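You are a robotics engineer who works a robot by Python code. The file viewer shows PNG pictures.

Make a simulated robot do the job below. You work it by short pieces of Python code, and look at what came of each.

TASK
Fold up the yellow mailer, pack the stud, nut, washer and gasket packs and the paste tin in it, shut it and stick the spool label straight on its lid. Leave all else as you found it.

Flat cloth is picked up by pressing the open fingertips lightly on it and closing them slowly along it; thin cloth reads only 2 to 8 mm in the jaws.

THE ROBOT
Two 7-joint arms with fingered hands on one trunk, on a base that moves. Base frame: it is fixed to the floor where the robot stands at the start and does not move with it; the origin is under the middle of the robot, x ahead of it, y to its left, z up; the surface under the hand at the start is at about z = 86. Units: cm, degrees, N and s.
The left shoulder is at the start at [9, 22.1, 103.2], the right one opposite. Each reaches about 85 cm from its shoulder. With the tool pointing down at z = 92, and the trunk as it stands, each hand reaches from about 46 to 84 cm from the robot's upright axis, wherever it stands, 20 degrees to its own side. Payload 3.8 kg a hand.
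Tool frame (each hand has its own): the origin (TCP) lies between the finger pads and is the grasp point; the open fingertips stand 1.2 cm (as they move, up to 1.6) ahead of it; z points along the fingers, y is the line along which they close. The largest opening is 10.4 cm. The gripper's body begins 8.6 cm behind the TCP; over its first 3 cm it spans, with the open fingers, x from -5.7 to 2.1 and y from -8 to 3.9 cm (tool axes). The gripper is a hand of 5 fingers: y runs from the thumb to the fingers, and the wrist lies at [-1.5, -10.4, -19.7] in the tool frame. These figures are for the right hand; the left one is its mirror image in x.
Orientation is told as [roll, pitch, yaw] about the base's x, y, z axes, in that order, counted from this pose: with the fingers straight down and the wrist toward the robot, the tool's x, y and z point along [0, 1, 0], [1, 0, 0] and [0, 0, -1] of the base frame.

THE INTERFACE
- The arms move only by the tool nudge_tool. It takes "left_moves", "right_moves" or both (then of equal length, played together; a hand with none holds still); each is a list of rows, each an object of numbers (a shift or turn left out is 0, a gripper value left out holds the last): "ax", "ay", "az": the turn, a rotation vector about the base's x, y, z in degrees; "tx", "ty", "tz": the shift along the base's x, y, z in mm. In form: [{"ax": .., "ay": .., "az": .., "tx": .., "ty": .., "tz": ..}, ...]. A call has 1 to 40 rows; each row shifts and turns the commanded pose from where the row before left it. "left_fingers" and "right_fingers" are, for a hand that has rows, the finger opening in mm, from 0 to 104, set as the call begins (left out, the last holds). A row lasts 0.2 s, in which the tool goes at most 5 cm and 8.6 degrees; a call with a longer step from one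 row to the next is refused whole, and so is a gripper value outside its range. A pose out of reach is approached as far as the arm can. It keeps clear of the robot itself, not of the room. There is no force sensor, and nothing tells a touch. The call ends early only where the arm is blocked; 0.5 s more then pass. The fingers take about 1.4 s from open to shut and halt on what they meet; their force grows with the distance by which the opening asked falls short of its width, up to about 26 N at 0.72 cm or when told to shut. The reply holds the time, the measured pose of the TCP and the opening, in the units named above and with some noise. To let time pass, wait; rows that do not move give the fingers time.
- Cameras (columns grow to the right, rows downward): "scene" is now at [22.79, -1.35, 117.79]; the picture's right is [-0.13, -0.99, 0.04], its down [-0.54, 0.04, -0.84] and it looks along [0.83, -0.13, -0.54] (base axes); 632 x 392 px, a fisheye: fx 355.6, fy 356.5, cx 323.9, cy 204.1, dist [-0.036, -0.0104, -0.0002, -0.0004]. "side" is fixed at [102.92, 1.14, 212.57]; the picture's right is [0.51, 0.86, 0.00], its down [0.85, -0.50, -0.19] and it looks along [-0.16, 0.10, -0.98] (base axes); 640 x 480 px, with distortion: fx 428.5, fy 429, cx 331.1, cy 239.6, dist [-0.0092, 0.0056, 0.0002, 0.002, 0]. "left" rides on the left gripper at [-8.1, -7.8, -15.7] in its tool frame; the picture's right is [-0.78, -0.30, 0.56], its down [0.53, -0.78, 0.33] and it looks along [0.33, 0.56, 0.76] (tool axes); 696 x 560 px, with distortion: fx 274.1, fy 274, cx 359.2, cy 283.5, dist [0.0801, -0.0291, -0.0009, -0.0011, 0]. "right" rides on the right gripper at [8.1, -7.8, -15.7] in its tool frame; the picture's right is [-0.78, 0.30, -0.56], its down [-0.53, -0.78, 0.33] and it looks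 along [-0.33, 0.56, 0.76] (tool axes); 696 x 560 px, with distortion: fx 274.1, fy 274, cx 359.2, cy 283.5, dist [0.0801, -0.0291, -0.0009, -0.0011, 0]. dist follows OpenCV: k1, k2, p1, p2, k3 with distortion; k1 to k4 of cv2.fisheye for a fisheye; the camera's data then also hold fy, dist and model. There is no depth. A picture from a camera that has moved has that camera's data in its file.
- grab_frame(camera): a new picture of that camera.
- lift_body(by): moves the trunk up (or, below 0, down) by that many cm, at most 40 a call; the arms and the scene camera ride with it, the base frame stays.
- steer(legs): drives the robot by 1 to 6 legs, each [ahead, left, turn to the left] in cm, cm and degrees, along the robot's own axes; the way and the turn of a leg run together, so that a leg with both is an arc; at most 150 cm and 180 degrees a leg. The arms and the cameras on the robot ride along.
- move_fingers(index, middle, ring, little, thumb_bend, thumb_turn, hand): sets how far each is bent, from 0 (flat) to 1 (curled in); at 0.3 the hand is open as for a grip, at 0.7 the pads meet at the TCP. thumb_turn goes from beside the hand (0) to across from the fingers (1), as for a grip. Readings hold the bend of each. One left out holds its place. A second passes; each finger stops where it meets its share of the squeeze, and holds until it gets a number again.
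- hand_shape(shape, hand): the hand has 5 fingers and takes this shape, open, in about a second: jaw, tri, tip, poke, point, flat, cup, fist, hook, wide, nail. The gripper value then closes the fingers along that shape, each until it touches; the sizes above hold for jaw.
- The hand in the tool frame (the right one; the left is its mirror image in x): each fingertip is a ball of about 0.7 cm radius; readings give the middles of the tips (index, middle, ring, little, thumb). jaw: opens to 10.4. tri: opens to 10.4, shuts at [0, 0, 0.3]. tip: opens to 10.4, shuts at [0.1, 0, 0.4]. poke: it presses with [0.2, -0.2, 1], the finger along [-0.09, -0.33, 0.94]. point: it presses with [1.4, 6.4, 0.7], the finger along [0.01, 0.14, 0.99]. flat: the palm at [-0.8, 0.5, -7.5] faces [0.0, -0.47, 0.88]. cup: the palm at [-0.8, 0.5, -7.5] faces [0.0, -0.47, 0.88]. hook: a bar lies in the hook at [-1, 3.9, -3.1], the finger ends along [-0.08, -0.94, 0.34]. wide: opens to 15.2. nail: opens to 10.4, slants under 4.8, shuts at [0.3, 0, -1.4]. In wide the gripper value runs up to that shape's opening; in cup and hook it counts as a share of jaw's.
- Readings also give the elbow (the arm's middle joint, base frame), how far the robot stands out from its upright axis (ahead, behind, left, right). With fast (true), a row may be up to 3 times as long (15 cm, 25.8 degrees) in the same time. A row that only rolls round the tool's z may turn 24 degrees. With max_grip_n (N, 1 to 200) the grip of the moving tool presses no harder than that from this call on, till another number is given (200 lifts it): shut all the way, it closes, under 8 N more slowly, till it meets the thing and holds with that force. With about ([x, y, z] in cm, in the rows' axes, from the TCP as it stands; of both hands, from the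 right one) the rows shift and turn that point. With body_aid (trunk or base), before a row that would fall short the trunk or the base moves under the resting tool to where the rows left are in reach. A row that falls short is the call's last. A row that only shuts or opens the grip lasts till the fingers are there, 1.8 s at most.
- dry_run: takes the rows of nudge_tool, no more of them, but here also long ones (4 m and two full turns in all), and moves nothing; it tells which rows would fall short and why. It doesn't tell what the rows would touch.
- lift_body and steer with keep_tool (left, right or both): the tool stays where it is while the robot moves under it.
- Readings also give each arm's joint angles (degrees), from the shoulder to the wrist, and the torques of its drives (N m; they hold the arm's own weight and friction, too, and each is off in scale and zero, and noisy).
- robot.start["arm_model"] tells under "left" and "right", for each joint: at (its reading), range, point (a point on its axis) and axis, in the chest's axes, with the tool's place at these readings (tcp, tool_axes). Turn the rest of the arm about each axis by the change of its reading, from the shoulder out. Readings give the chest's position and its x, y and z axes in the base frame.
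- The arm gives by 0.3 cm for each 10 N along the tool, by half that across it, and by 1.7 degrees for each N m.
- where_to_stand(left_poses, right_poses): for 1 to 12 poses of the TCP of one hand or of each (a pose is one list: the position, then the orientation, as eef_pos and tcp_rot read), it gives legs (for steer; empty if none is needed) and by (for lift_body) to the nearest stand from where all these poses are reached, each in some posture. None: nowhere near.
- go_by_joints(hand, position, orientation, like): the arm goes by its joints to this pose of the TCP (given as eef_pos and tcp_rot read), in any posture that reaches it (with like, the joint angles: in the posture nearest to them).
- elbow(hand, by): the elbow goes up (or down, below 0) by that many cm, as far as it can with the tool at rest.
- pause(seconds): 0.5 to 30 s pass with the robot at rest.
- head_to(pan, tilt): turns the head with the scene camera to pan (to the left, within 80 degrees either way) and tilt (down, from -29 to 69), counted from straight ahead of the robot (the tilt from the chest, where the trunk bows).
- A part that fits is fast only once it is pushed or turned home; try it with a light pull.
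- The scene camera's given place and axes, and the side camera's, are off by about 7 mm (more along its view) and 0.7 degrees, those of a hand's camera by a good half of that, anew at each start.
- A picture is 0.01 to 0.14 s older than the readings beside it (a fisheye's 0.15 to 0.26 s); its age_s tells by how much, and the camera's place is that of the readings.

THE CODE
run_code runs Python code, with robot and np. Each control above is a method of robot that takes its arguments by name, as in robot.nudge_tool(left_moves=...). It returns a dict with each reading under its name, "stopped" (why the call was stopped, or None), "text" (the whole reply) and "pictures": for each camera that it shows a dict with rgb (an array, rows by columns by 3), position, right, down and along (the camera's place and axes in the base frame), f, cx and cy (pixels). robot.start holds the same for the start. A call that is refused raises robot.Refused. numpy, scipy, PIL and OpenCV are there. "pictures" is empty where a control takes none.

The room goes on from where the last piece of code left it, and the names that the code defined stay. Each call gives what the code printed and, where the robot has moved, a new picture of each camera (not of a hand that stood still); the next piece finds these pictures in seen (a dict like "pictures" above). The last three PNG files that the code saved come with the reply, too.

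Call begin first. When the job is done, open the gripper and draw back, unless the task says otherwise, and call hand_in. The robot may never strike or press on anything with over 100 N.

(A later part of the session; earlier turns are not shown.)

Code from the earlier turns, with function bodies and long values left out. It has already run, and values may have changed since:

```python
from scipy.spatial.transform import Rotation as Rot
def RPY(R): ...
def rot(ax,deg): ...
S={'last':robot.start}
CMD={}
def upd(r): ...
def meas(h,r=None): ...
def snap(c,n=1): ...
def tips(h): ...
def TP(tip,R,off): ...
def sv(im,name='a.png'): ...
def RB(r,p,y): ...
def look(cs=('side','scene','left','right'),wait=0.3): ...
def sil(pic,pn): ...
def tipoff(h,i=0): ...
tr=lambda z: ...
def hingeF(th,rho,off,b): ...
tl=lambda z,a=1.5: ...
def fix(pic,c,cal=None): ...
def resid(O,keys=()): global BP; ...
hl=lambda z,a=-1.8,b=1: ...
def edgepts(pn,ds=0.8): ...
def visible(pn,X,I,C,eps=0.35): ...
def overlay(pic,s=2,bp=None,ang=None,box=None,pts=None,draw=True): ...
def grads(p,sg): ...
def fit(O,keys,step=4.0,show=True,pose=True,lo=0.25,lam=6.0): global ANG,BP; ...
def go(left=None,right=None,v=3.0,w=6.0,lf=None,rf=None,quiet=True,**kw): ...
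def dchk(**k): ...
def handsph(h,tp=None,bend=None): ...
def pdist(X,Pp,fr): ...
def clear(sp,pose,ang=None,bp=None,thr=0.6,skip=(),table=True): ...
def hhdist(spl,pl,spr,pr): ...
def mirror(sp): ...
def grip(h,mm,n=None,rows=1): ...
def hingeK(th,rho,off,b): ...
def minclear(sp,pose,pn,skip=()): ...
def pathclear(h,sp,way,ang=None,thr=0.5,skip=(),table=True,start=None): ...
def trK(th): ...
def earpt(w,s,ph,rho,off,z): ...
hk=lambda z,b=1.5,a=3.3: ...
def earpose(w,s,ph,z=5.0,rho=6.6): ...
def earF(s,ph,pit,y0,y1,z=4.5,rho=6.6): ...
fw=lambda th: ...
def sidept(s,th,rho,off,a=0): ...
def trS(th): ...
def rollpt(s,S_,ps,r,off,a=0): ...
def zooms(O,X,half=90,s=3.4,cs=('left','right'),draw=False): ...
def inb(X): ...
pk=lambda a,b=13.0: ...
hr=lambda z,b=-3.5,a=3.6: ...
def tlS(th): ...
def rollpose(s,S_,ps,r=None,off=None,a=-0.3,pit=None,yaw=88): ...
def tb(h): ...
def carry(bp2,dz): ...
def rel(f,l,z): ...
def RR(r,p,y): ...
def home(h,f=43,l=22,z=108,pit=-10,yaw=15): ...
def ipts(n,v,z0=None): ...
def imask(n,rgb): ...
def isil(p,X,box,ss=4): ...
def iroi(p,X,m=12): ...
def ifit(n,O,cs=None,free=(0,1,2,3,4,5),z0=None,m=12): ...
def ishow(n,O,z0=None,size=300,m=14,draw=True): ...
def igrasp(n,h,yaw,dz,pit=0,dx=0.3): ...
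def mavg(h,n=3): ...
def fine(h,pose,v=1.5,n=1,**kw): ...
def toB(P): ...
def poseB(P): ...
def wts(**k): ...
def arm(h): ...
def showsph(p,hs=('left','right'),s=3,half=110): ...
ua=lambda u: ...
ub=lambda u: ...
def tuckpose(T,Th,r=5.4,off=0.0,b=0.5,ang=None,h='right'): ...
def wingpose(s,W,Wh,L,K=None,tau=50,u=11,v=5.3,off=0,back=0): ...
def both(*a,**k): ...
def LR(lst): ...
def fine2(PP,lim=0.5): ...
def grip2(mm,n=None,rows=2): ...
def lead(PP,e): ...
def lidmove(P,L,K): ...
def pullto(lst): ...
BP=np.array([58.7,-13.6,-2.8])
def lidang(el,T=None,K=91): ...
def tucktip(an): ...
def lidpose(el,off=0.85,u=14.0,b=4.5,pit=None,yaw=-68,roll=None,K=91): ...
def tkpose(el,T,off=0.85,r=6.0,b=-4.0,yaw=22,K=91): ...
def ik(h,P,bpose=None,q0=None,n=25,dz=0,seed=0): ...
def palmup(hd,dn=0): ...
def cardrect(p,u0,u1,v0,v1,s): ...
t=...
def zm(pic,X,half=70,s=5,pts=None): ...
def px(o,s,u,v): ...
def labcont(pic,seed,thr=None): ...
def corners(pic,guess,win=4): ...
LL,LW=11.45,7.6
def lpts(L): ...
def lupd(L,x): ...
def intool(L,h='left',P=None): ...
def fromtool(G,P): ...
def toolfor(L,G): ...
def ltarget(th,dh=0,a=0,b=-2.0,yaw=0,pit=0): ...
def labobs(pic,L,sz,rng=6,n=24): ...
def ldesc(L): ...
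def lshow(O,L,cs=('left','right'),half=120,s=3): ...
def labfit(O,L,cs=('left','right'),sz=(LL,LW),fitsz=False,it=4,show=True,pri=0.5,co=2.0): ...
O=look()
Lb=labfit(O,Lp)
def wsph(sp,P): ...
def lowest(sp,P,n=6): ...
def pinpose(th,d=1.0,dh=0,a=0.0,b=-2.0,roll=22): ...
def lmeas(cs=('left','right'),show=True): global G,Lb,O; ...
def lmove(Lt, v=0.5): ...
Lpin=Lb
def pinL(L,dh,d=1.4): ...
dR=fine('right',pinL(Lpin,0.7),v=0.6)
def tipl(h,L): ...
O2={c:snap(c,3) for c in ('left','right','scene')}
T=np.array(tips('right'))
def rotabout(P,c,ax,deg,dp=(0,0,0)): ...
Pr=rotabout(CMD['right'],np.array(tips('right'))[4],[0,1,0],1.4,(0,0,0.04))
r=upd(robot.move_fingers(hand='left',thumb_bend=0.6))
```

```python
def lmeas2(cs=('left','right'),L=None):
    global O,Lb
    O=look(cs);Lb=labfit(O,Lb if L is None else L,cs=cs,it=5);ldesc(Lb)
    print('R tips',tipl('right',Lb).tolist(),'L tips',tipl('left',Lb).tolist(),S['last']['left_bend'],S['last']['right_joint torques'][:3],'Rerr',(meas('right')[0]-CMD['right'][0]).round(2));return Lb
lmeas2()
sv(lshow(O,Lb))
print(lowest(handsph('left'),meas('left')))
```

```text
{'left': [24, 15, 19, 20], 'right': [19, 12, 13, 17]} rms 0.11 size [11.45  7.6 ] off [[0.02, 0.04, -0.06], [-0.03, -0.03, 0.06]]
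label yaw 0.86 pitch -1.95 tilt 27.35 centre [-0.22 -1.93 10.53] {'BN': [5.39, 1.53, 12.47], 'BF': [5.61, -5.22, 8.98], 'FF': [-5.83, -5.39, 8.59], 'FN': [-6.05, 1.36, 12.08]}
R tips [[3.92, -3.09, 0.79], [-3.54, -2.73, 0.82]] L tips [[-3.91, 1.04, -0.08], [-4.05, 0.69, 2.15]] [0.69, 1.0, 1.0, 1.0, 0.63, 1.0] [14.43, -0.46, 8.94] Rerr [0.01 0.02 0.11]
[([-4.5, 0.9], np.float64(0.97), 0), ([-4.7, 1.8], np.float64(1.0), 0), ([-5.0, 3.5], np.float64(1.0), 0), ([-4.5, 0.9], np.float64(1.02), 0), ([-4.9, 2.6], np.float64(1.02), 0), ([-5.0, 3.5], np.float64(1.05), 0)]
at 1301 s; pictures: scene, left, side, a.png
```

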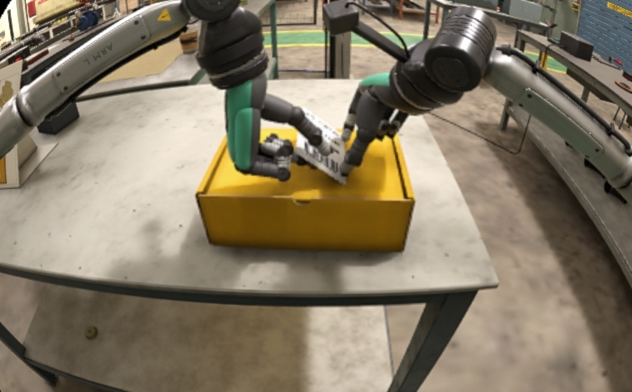

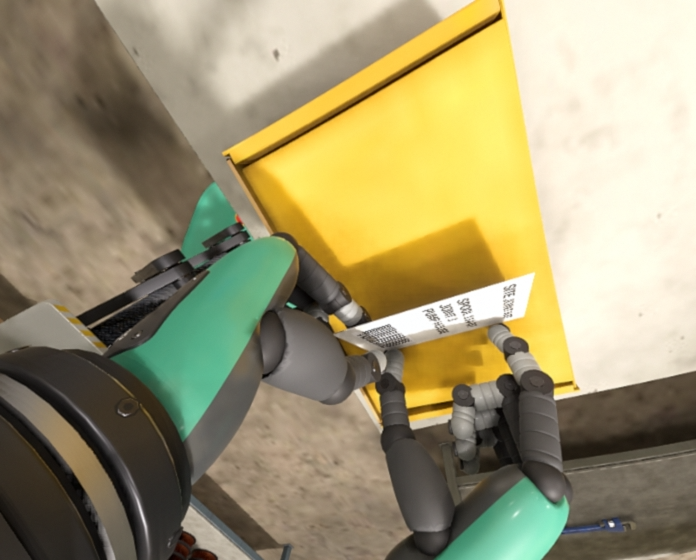

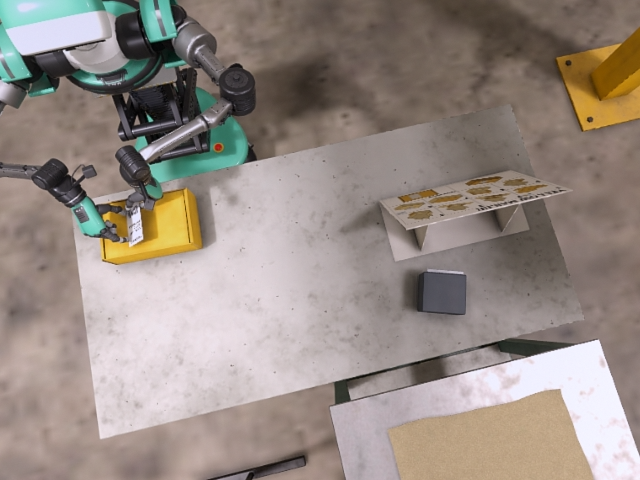

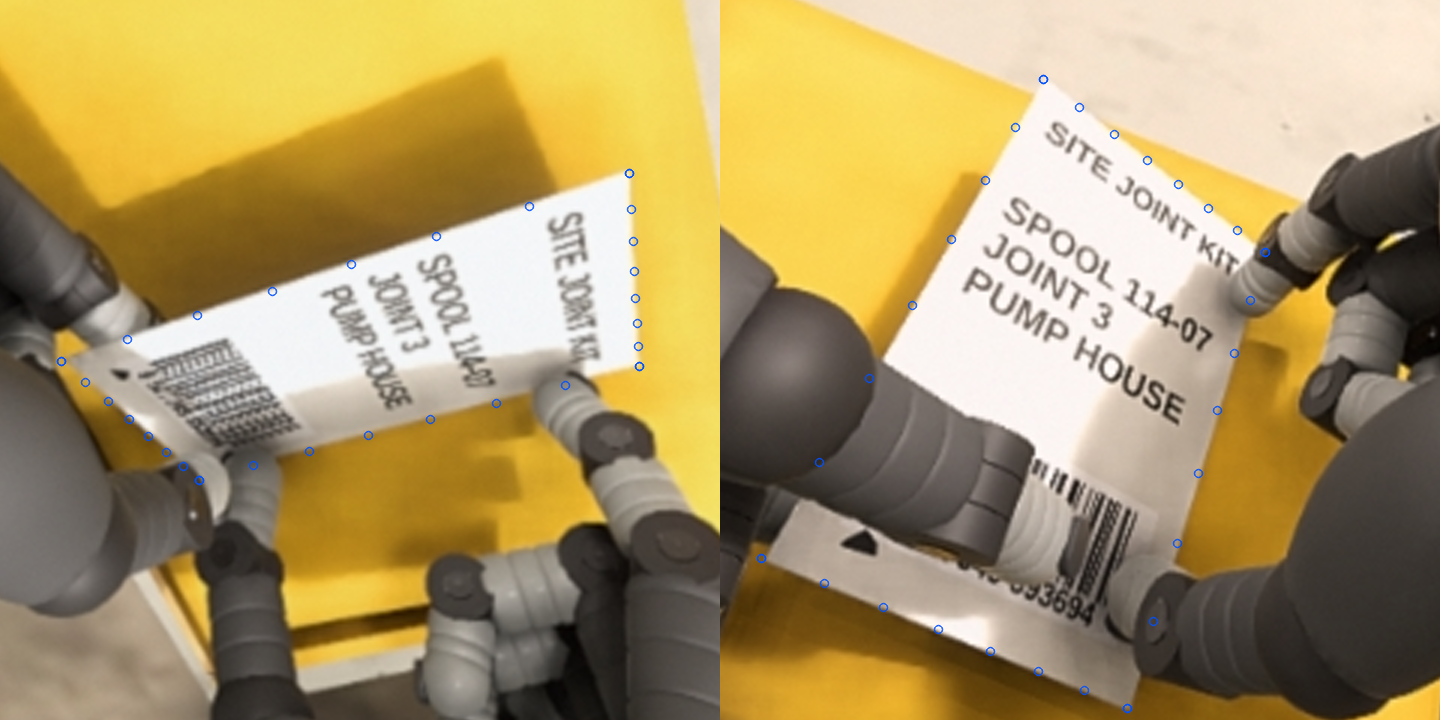

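```python
r=upd(robot.nudge_tool(left_moves=[{'tx':0}]*2,left_fingers=10));print(r['left_bend'],r['left_fingertips'])
O=look(('left','right'));print(S['last']['left_bend'],S['last']['left_fingertips'])
Lg=ltarget(24,dh=0.3,b=-1.4,pit=-1.9,yaw=1)
Lb=labfit(O,Lg,it=5);Lb=labfit(O,Lb,it=4);ldesc(Lb);print(tipl('right',Lb).tolist(),tipl('left',Lb).tolist(),S['last']['right_joint torques'])
sv(lshow(O,Lb))
```

```text
[0.65, 0.93, 0.95, 0.96, 0.67, 1.0] [[-0.09, 1.26, 0.53], [0.86, -0.39, -4.72], [2.5, -0.7, -5.62], [3.64, -0.81, -6.18], [0.04, -1.36, 0.31]]
[0.66, 0.93, 0.95, 0.96, 0.67, 1.0] [[-0.08, 1.2, 0.4], [0.86, -0.39, -4.72], [2.5, -0.7, -5.62], [3.64, -0.81, -6.18], [0.04, -1.36, 0.31]]
{'left': [24, 15, 13, 20], 'right': [15, 12, 5, 17]} rms 0.11 size [11.45  7.6 ] off [[-0.05, 0.09, -0.08], [0.07, -0.09, 0.1]]
{'left': [24, 15, 13, 20], 'right': [15, 12, 5, 17]} rms 0.11 size [11.45  7.6 ] off [[-0.06, 0.09, -0.09], [0.06, -0.09, 0.09]]
label yaw -0.23 pitch -1.49 tilt 28.33 centre [ 0.24 -1.65 10.58] {'BN': [5.93, 1.67, 12.53], 'BF': [6.0, -5.02, 8.93], 'FF': [-5.45, -4.97, 8.63], 'FN': [-5.52, 1.72, 12.24]}
[[3.46, -3.37, 0.8], [-4.14, -3.36, 0.96]] [[-4.82, 0.77, -0.81], [-4.5, 0.49, 1.71]] [15.38, 0.51, 10.17, 1.23, -0.22, 0.55, -0.03]
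at 1306 s; pictures: scene, right, side, a.png
```

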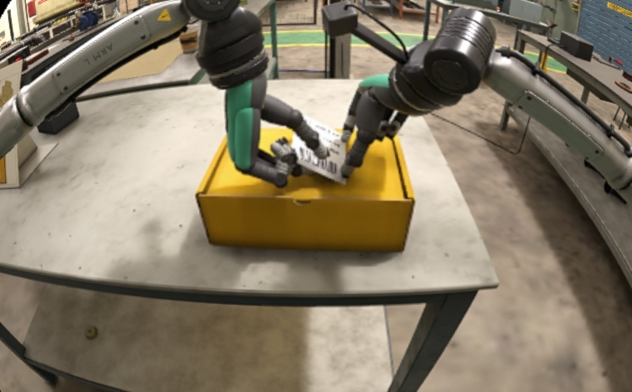

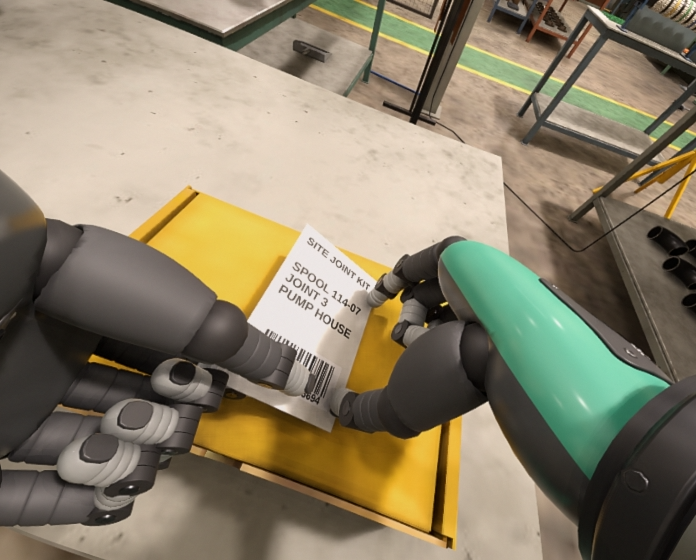

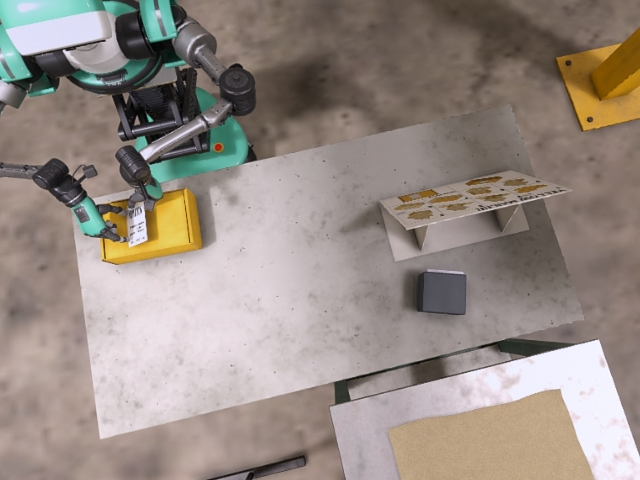

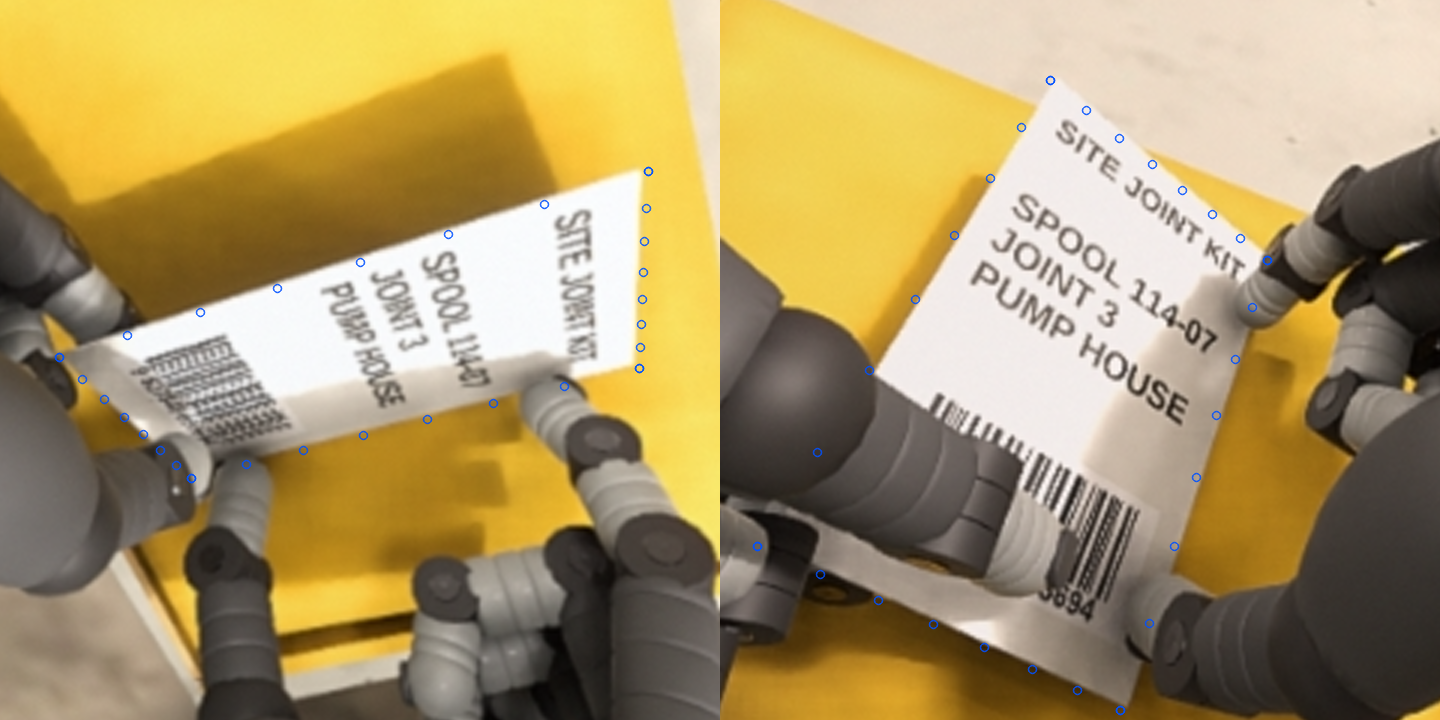

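```python
grip('left',0,n=5,rows=3)
go(right=(CMD['right'][0]+[0,-1.0,1.8],CMD['right'][1]),v=0.6)
O=look(('left','right'));Lb=labfit(O,ltarget(31,dh=0.3,b=-1.2,a=0.2,pit=-1.7),it=5);Lb=labfit(O,Lb);ldesc(Lb);print(tipl('left',Lb).tolist())
G=intool(Lb,P=(mavg('left',2),meas('left')[1]))
sv(lshow(O,Lb))
```

```text
left open 0.0 [0.7, 0.97, 0.99, 1.0, 0.71, 1.0] [[-0.09, 0.66, 0.39], [0.93, -0.35, -5.25], [2.48, -0.59, -6.08], [3.56, -0.67, -6.68], [-0.04, -0.61, 0.14]]
{'left': [24, 24, 0, 21], 'right': [14, 19, 11, 19]} rms 0.09 size [11.45  7.6 ] off [[-0.04, 0.04, -0.07], [0.06, -0.04, 0.08]]
{'left': [24, 24, 0, 21], 'right': [14, 19, 11, 19]} rms 0.09 size [11.45  7.6 ] off [[-0.05, 0.04, -0.07], [0.05, -0.04, 0.07]]
label yaw -0.30 pitch -0.79 tilt 32.04 centre [ 0.35 -1.73 10.77] {'BN': [6.07, 1.46, 12.87], 'BF': [6.09, -4.98, 8.84], 'FF': [-5.36, -4.92, 8.68], 'FN': [-5.38, 1.52, 12.71]}
[[-4.83, 0.6, -0.59], [-4.71, 0.76, 0.69]]
at 1312 s; pictures: scene, right, left, side, a.png
```

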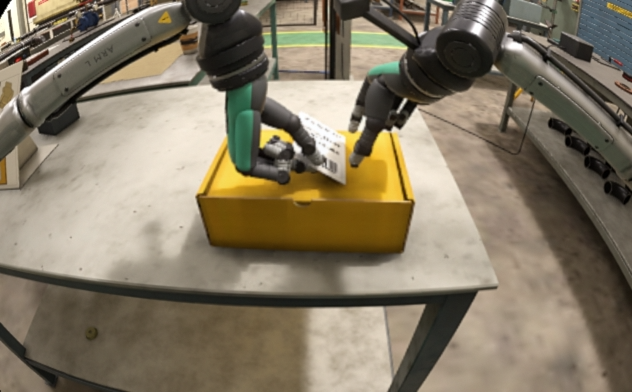

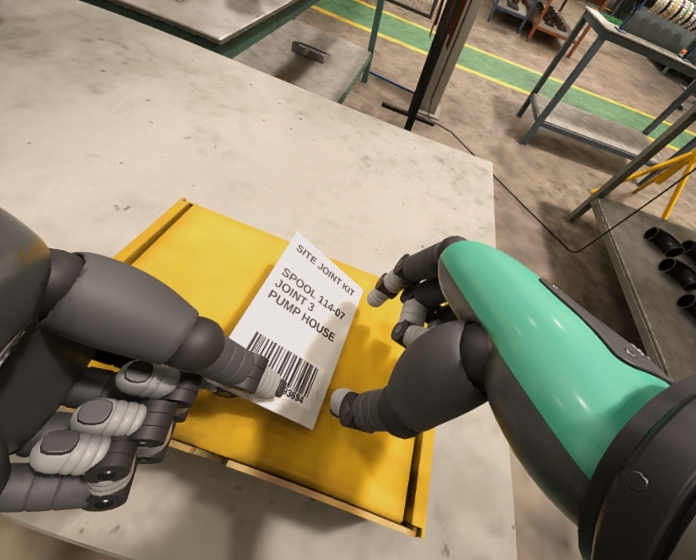

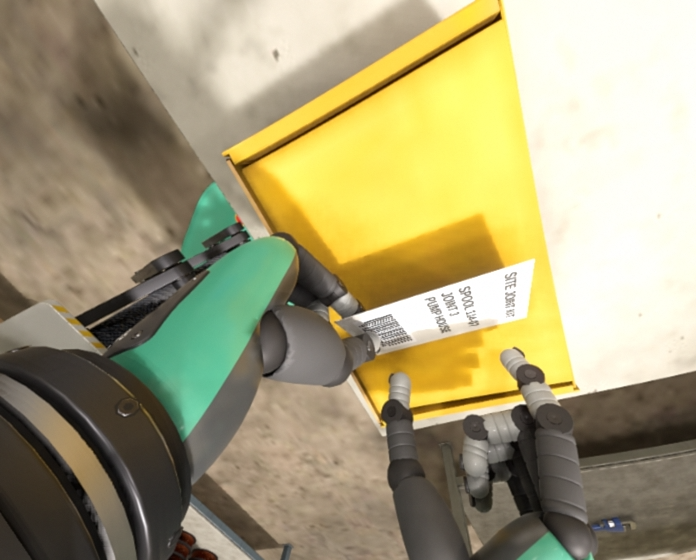

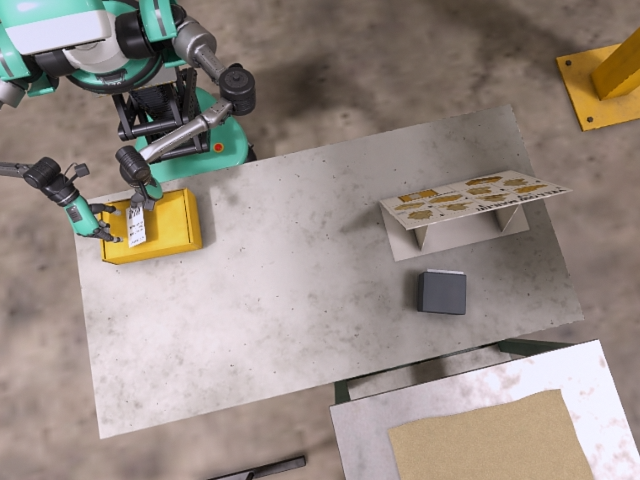

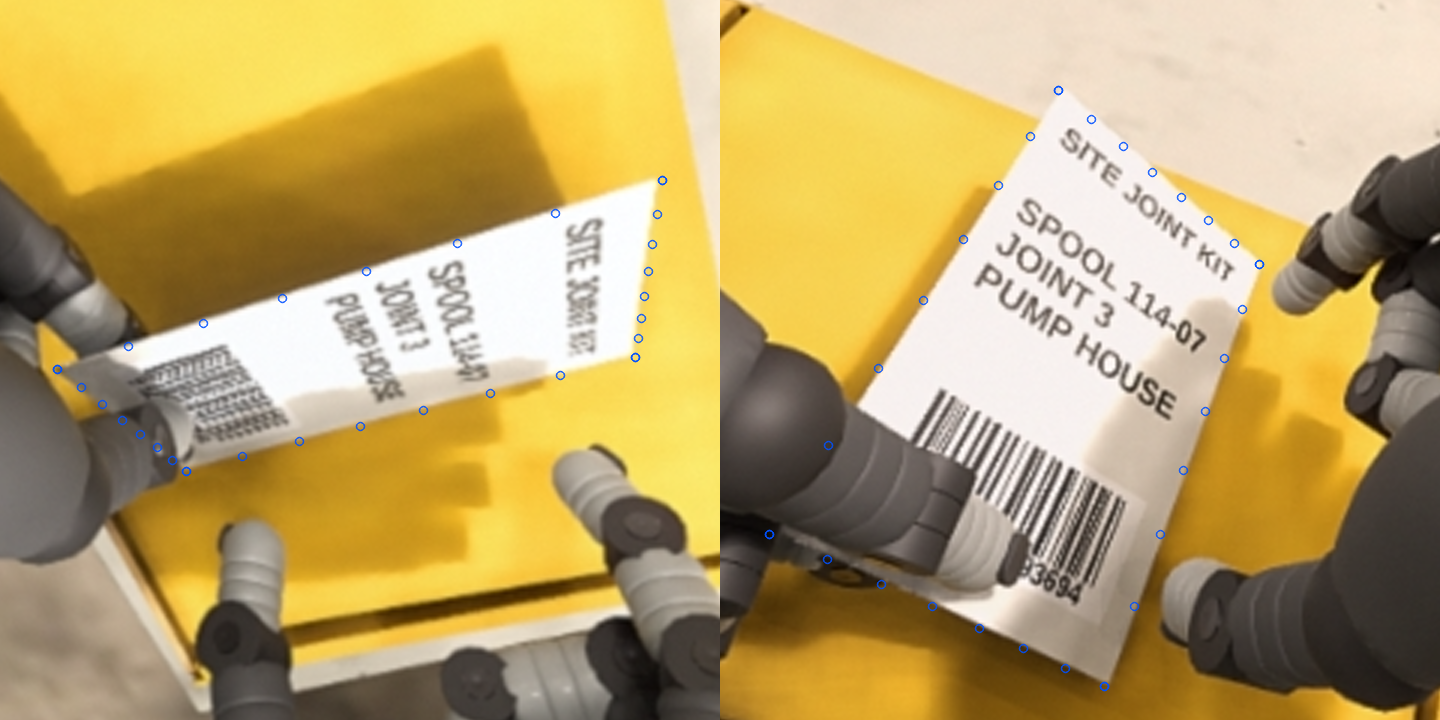

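```python
go(left=(CMD['left'][0]+[0,0,0.5],CMD['left'][1]),v=0.25);lmeas()
lmove(ltarget(31.5,dh=0.8,a=0.1,b=-2.2,pit=-1.7),v=0.4);lmeas()
lmove(ltarget(31.5,dh=0.28,a=0.1,b=-2.2,pit=-1.7),v=0.2);lmeas()
print(lowest(handsph('left'),meas('left'),3))
sv(lshow(O,Lb))
```

```text
{'left': [24, 21, 0, 21], 'right': [11, 20, 12, 18]} rms 0.1 size [11.45  7.6 ] off [[-0.09, 0.05, -0.04], [0.1, -0.05, 0.04]]
label yaw -0.38 pitch -0.42 tilt 32.10 centre [ 0.3  -1.73 11.25] {'BN': [6.03, 1.46, 13.31], 'BF': [6.02, -4.98, 9.27], 'FF': [-5.43, -4.91, 9.19], 'FN': [-5.42, 1.53, 13.22]}
{'left': [24, 20, 0, 21], 'right': [16, 17, 7, 20]} rms 0.1 size [11.45  7.6 ] off [[-0.02, 0.04, -0.05], [0.03, -0.04, 0.05]]
label yaw 2.19 pitch 1.05 tilt 29.85 centre [ 0.14 -2.59 11.07] {'BN': [5.77, 0.93, 12.85], 'BF': [5.95, -5.66, 9.07], 'FF': [-5.49, -6.1, 9.28], 'FN': [-5.67, 0.49, 13.06]}
{'left': [24, 24, 0, 20], 'right': [16, 17, 0, 21]} rms 0.1 size [11.45  7.6 ] off [[-0.12, 0.16, 0.05], [0.1, -0.15, -0.05]]
label yaw -0.83 pitch -2.21 tilt 32.40 centre [-0.12 -2.75 10.89] {'BN': [5.57, 0.38, 13.15], 'BF': [5.64, -6.04, 9.08], 'FF': [-5.8, -5.87, 8.64], 'FN': [-5.87, 0.54, 12.71]}
[([-5.0, -0.0], np.float64(0.73), 0), ([-5.1, 0.9], np.float64(0.78), 0), ([-5.0, -0.0], np.float64(0.78), 0)]
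at 1319 s; pictures: scene, left, side, a.png
```

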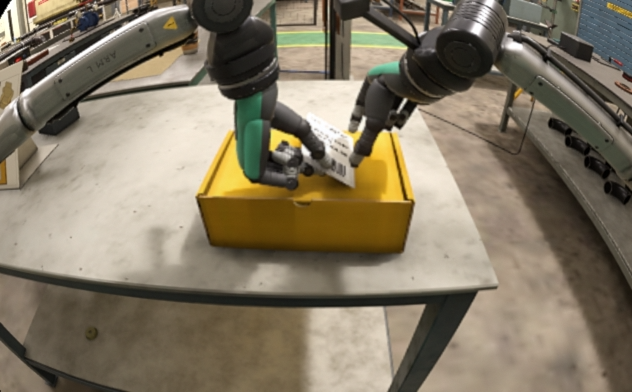

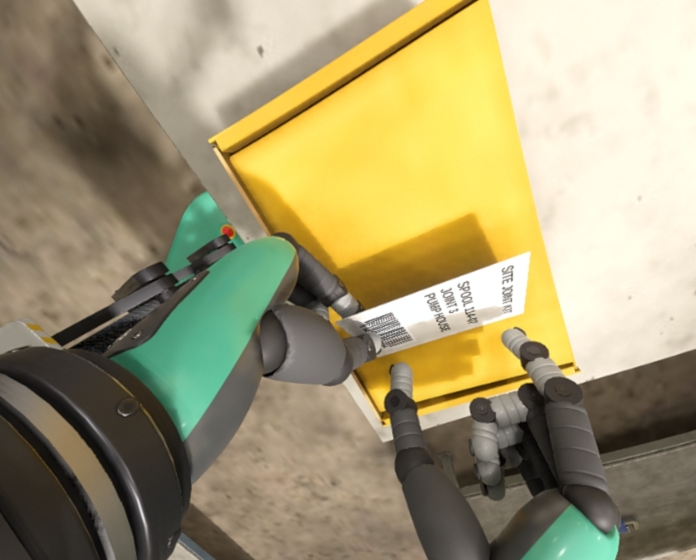

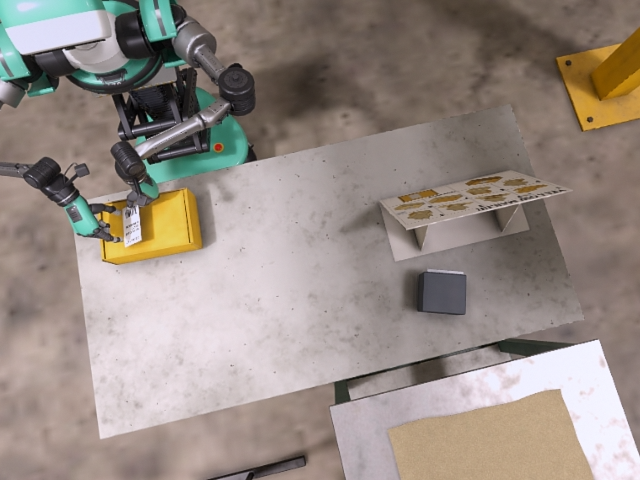

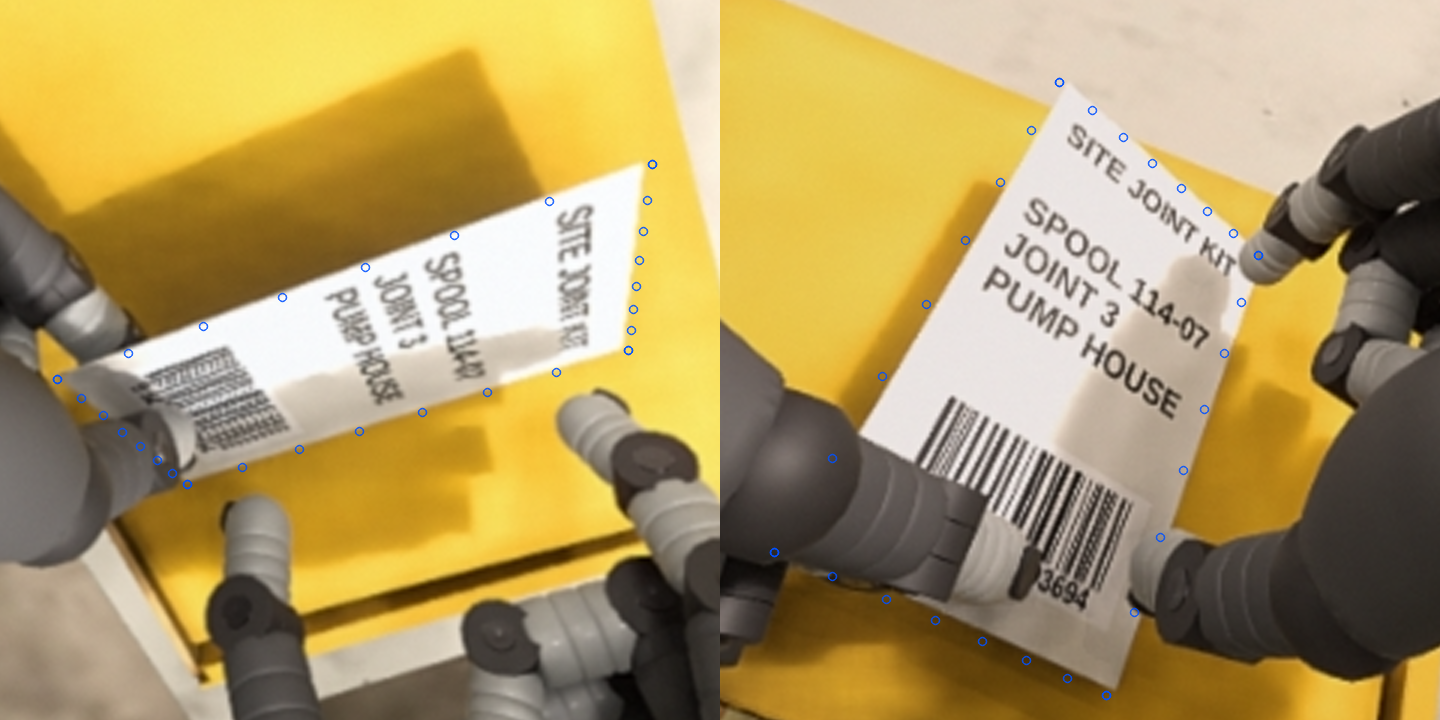

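```python
resid(O,[]);lmeas()
def yawof(L): return Rot.from_matrix(rot([0,0,1],-BP[2])@L[1]).as_euler('ZYX',degrees=True)
y,p,t=yawof(Lb)
lmove(ltarget(t,dh=0.25,a=0.1,b=-2.15,pit=-1.7),v=0.2);lmeas();lmeas()
print(lowest(handsph('left'),meas('left'),3),tipl('left',Lb).tolist())
```

```text
BP [ 59.11 -13.68  -1.97] {'F': 90.8, 'K': 91.0, 'L': 89.5, 'Kr': 90, 'T': 90, 'Fr': 90, 'Sr': 88.0, 'Ir': 180, 'Kl': 91.0, 'Fl': 93.5, 'Sl': 88.8, 'Il': 180, 'Wl': 92.0, 'Wr': 91.2}
Traceback (most recent call last):
  File "code195", line 2, in <module>
    resid(O,[]);lmeas()
    ~~~~~^^^^^^
  File "code30", line 14, in resid
    fit({'side':O['side']},[],step=2,lo=0.1,show=False);b2=BP.copy()
                ~^^^^^^^^
KeyError: 'side'
at 1319 s; pictures: none, as the robot has not moved
```

```python
O=look();resid(O,[])
BP[:]=[59.07,-13.74,-1.85]
lmeas()
def yawof(L): return Rot.from_matrix(rot([0,0,1],-BP[2])@L[1]).as_euler('ZYX',degrees=True)
y,p,t=yawof(Lb)
lmove(ltarget(t,dh=0.25,a=0.1,b=-2.15,pit=-1.7),v=0.2);lmeas();lmeas()
print(lowest(handsph('left'),meas('left'),3),tipl('left',Lb).tolist())
```

```text
BP [ 59.15 -13.71  -1.97] {'F': 90.8, 'K': 91.0, 'L': 89.5, 'Kr': 90, 'T': 90, 'Fr': 90, 'Sr': 88.0, 'Ir': 180, 'Kl': 91.0, 'Fl': 93.5, 'Sl': 88.8, 'Il': 180, 'Wl': 92.0, 'Wr': 91.2}
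BP [ 59.15 -13.75  -1.52] {'F': 90.8, 'K': 91.0, 'L': 89.5, 'Kr': 90, 'T': 90, 'Fr': 90, 'Sr': 88.0, 'Ir': 180, 'Kl': 91.0, 'Fl': 93.5, 'Sl': 88.8, 'Il': 180, 'Wl': 92.0, 'Wr': 91.2}
{'left': [24, 24, 0, 20], 'right': [16, 18, 0, 20]} rms 0.12 size [11.45  7.6 ] off [[-0.12, 0.16, 0.08], [0.12, -0.16, -0.08]]
label yaw -0.66 pitch -2.12 tilt 32.27 centre [-0.08 -2.76 10.88] {'BN': [5.61, 0.39, 13.12], 'BF': [5.68, -6.04, 9.06], 'FF': [-5.76, -5.91, 8.64], 'FN': [-5.83, 0.52, 12.69]}
{'left': [24, 24, 0, 21], 'right': [17, 18, 1, 20]} rms 0.1 size [11.45  7.6 ] off [[-0.04, -0.05, -0.01], [0.05, 0.03, -0.0]]
label yaw -0.13 pitch -1.83 tilt 30.63 centre [ 0.21 -2.99 10.66] {'BN': [5.87, 0.26, 12.78], 'BF': [5.98, -6.28, 8.91], 'FF': [-5.46, -6.25, 8.55], 'FN': [-5.57, 0.29, 12.42]}
{'left': [24, 24, 0, 21], 'right': [16, 17, 0, 20]} rms 0.1 size [11.45  7.6 ] off [[-0.05, -0.02, 0.02], [0.05, 0.02, -0.02]]
label yaw -0.11 pitch -1.91 tilt 30.81 centre [ 0.18 -2.97 10.71] {'BN': [5.84, 0.28, 12.85], 'BF': [5.96, -6.25, 8.96], 'FF': [-5.48, -6.23, 8.58], 'FN': [-5.6, 0.3, 12.47]}
[([-4.8, -0.1], np.float64(0.55), 0), ([-4.8, -0.1], np.float64(0.6), 0), ([-4.9, 0.8], np.float64(0.61), 0)] [[-4.76, 0.67, -0.68], [-4.61, 0.68, 0.56]]
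at 1326 s; pictures: scene, side
```

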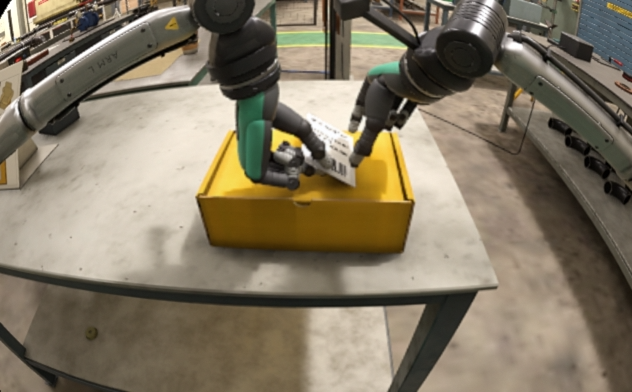

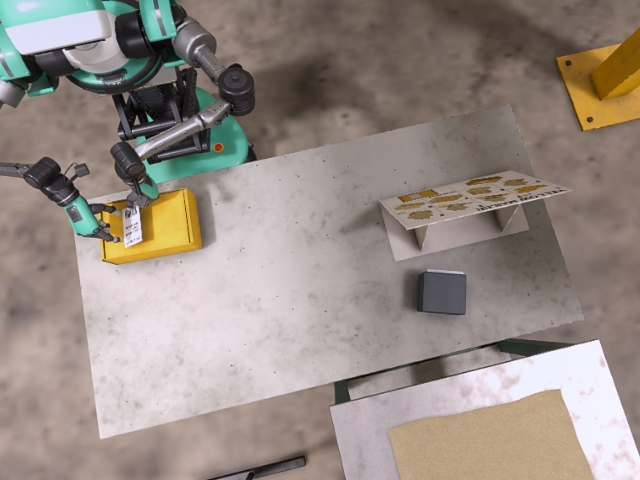

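```python
Lpin=Lb;RRp=RB(22,-1.9,0)
def pinL(L,dh,d=1.75,da=0.3):
    c=L[0]+L[1]@[da,-LW/2+d,0.82]+[0,0,dh]
    return TP(c,RRp,[0,-0.04,0.345])
print('hh',hhdist(handsph('left'),meas('left'),handsph('right'),pinL(Lpin,0)))
go(right=pinL(Lpin,1.3),v=0.6);dR=fine('right',pinL(Lpin,0.5),v=0.4)
print(S['last']['right_joint torques'])
P=pinL(Lpin,-0.25);go(right=(P[0]+dR,P[1]),v=0.2)
lmeas2()
sv(lshow(O,Lb))
```

```text
hh 1.5
fine err [-0.02  0.02  0.  ]
[16.83, 0.18, 11.55, 0.49, -0.39, 0.71, -0.05]
{'left': [24, 16, 0, 21], 'right': [14, 16, 0, 20]} rms 0.11 size [11.45  7.6 ] off [[0.05, 0.01, -0.04], [-0.06, -0.01, 0.04]]
label yaw 0.46 pitch -1.97 tilt 29.47 centre [ 0.07 -3.01 10.65] {'BN': [5.7, 0.35, 12.71], 'BF': [5.88, -6.27, 8.98], 'FF': [-5.56, -6.36, 8.58], 'FN': [-5.74, 0.26, 12.32]}
R tips [[4.35, -2.16, 0.65], [-3.42, -2.09, 0.94]] L tips [[-4.52, 0.78, -0.82], [-4.58, 0.8, 0.51]] [0.69, 0.97, 0.99, 1.0, 0.71, 1.0] [15.1, -1.14, 9.67] Rerr [-0.03 -0.05 -0.01]
at 1335 s; pictures: scene, right, side, a.png
```

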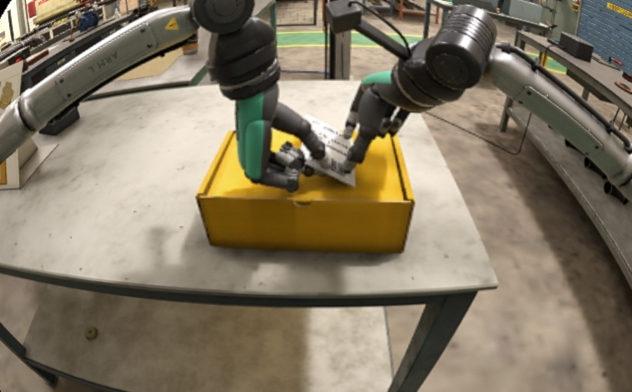

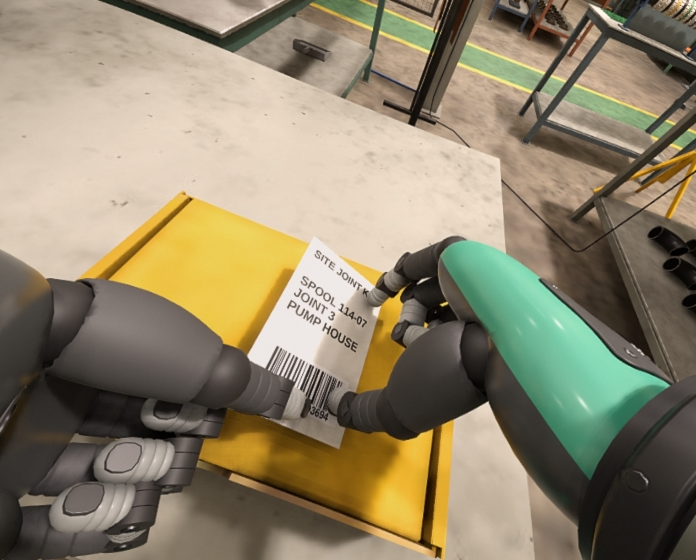

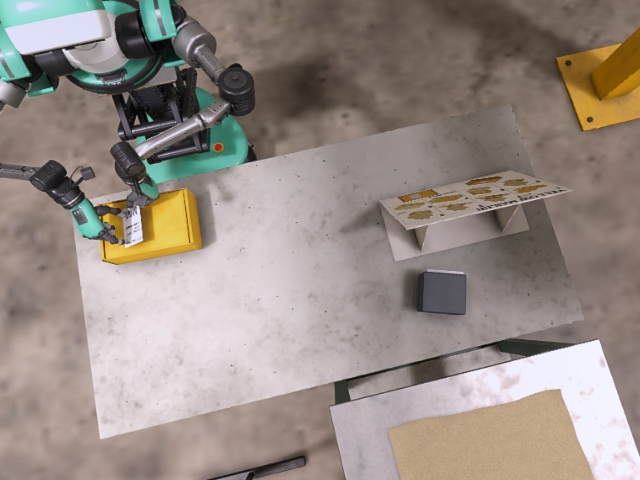

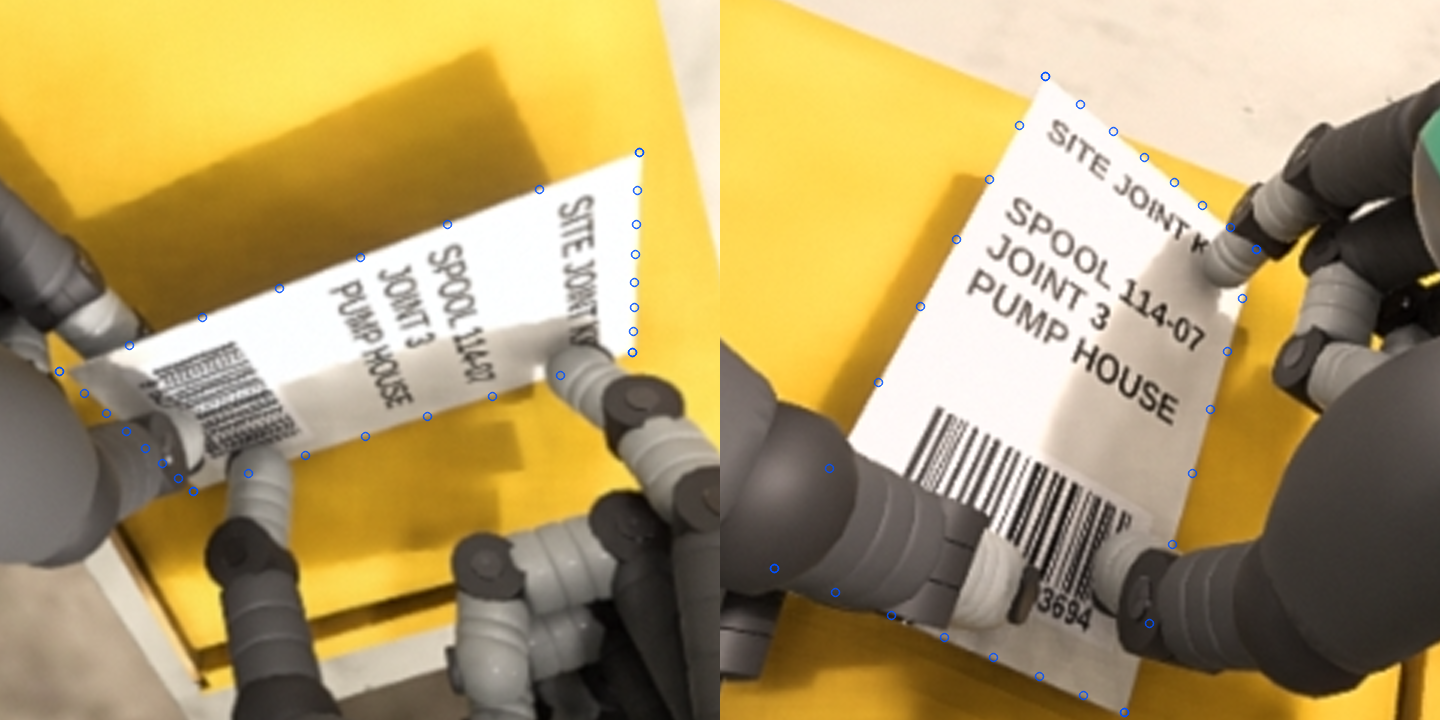

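```python
Pr=rotabout(CMD['right'],np.array(tips('right'))[0],[0,1,0],-0.8,(0,0,-0.12))
go(right=Pr,v=0.15,w=0.5)
go(left=(CMD['left'][0]+[0,0,0.3],CMD['left'][1]),right=(CMD['right'][0]+[0,0,-0.1],CMD['right'][1]),v=0.08,lf=10)
lmeas2()
sv(lshow(O,Lb))
```

```text
{'left': [24, 16, 14, 21], 'right': [20, 14, 6, 18]} rms 0.11 size [11.45  7.6 ] off [[0.01, 0.07, -0.12], [-0.01, -0.03, 0.11]]
label yaw 3.14 pitch -2.06 tilt 26.76 centre [ 0.09 -2.27 10.52] {'BN': [5.56, 1.43, 12.44], 'BF': [6.06, -5.34, 9.02], 'FF': [-5.37, -5.97, 8.61], 'FN': [-5.87, 0.8, 12.03]}
R tips [[4.12, -3.07, 0.9], [-3.55, -2.75, 0.83]] L tips [[-4.9, 0.7, -0.58], [-4.8, 0.47, 1.71]] [0.65, 0.97, 0.99, 1.0, 0.66, 1.0] [14.81, -0.67, 9.09] Rerr [ 0.04 -0.17  0.01]
at 1341 s; pictures: scene, left, side, a.png
```

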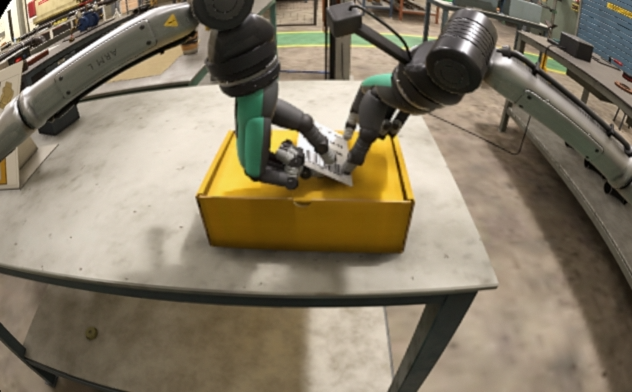

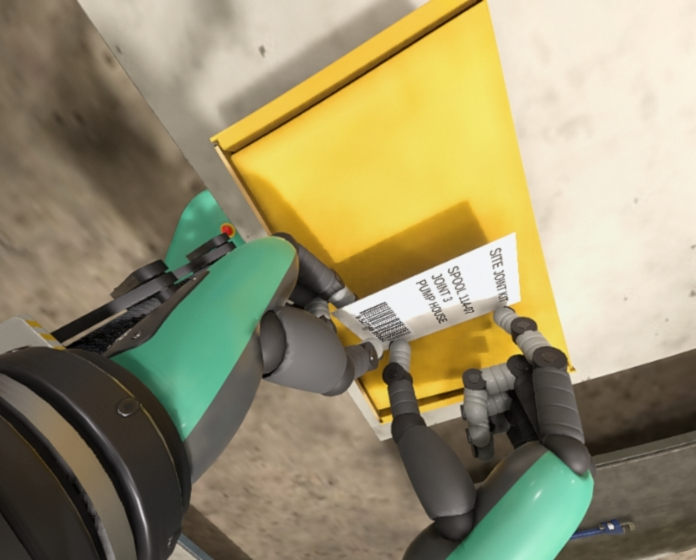

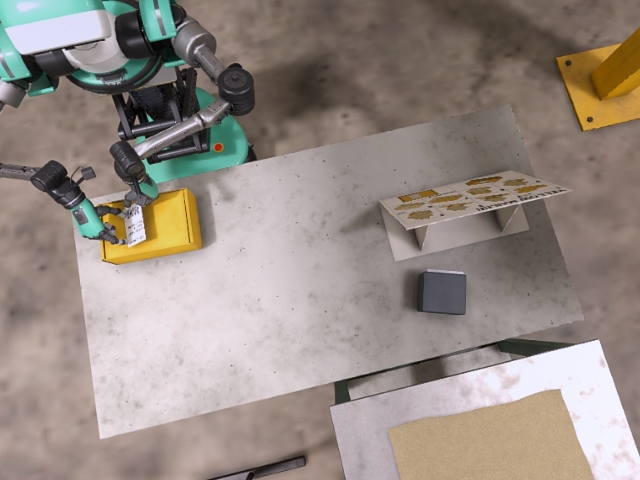

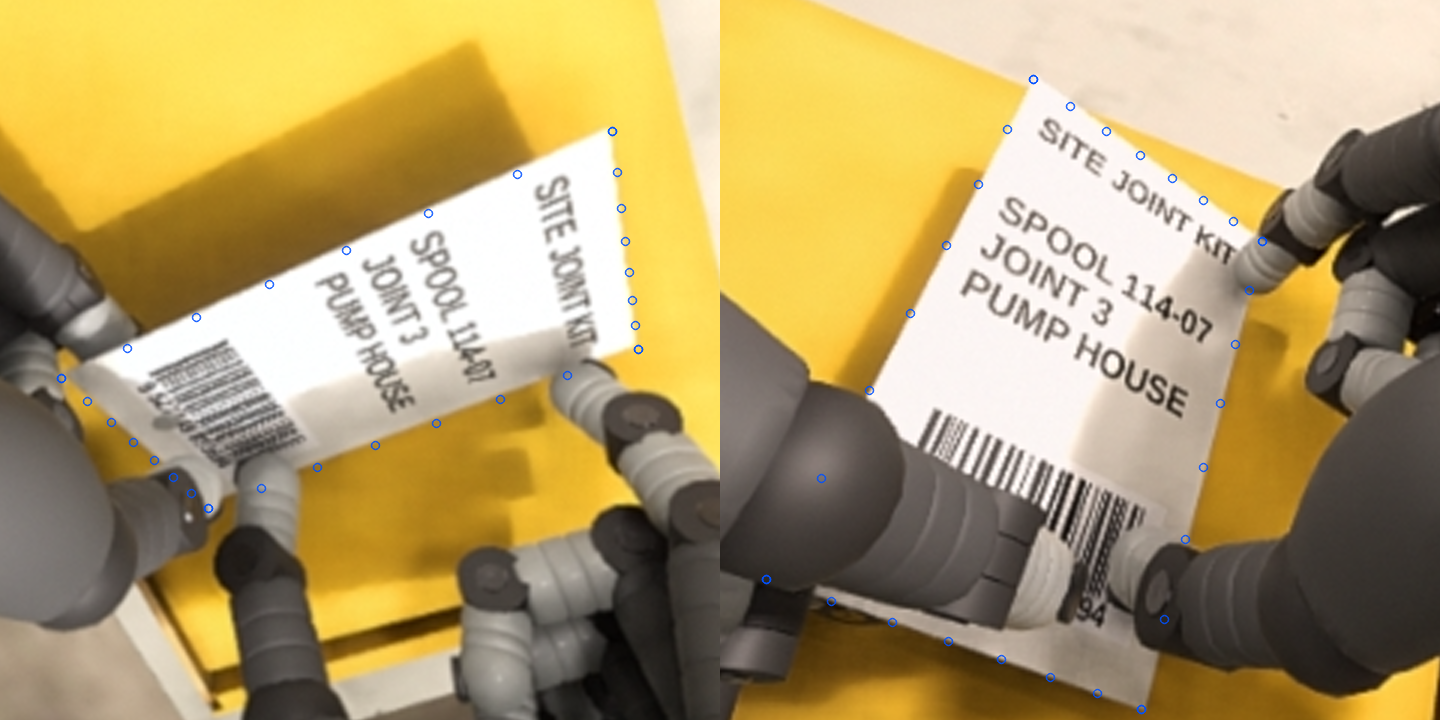

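```python
grip('left',0,n=5,rows=3)
go(right=(CMD['right'][0]+[0,-0.8,1.6],CMD['right'][1]),v=0.6)
O=look(('left','right'));Lb=labfit(O,ltarget(31,dh=0.3,b=-1.85,a=0.2,pit=-1.7,yaw=3),it=5);Lb=labfit(O,Lb);ldesc(Lb);print(tipl('left',Lb).tolist())
G=intool(Lb,P=(mavg('left',2),meas('left')[1]))
go(left=(CMD['left'][0]+[0,0,0.4],CMD['left'][1]),v=0.25);lmeas()
print(lowest(handsph('left'),meas('left'),3),RPY(meas('left')[1]))
sv(lshow(O,Lb))
```

```text
left open 0.36 [0.68, 0.98, 1.0, 1.0, 0.71, 1.0] [[-0.07, 0.95, 0.4], [0.79, -0.36, -5.57], [2.49, -0.7, -6.18], [3.62, -0.68, -6.83], [-0.08, -0.21, 0.14]]
{'left': [24, 24, 1, 21], 'right': [18, 19, 5, 20]} rms 0.1 size [11.45  7.6 ] off [[0.02, 0.03, -0.08], [-0.0, -0.03, 0.08]]
{'left': [24, 24, 1, 21], 'right': [18, 19, 5, 20]} rms 0.1 size [11.45  7.6 ] off [[0.01, 0.03, -0.08], [-0.01, -0.03, 0.08]]
label yaw 2.69 pitch -0.98 tilt 29.67 centre [ 0.19 -2.41 10.76] {'BN': [5.72, 1.16, 12.74], 'BF': [6.1, -5.44, 8.98], 'FF': [-5.34, -5.97, 8.78], 'FN': [-5.71, 0.62, 12.54]}
[[-4.9, 0.52, -0.65], [-4.94, 0.6, 0.57]]
{'left': [24, 24, 0, 21], 'right': [15, 17, 5, 20]} rms 0.11 size [11.45  7.6 ] off [[-0.04, 0.09, -0.04], [0.04, -0.09, 0.04]]
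label yaw 2.62 pitch -0.64 tilt 29.87 centre [ 0.13 -2.37 11.18] {'BN': [5.68, 1.18, 13.14], 'BF': [6.02, -5.4, 9.35], 'FF': [-5.42, -5.92, 9.22], 'FN': [-5.76, 0.66, 13.01]}
[([-5.0, 0.1], np.float64(1.03), 0), ([-5.0, 0.1], np.float64(1.08), 0), ([-5.1, 0.9], np.float64(1.11), 0)] [-5.7 52.9 96.9]
at 1349 s; pictures: scene, right, left, side, a.png
```

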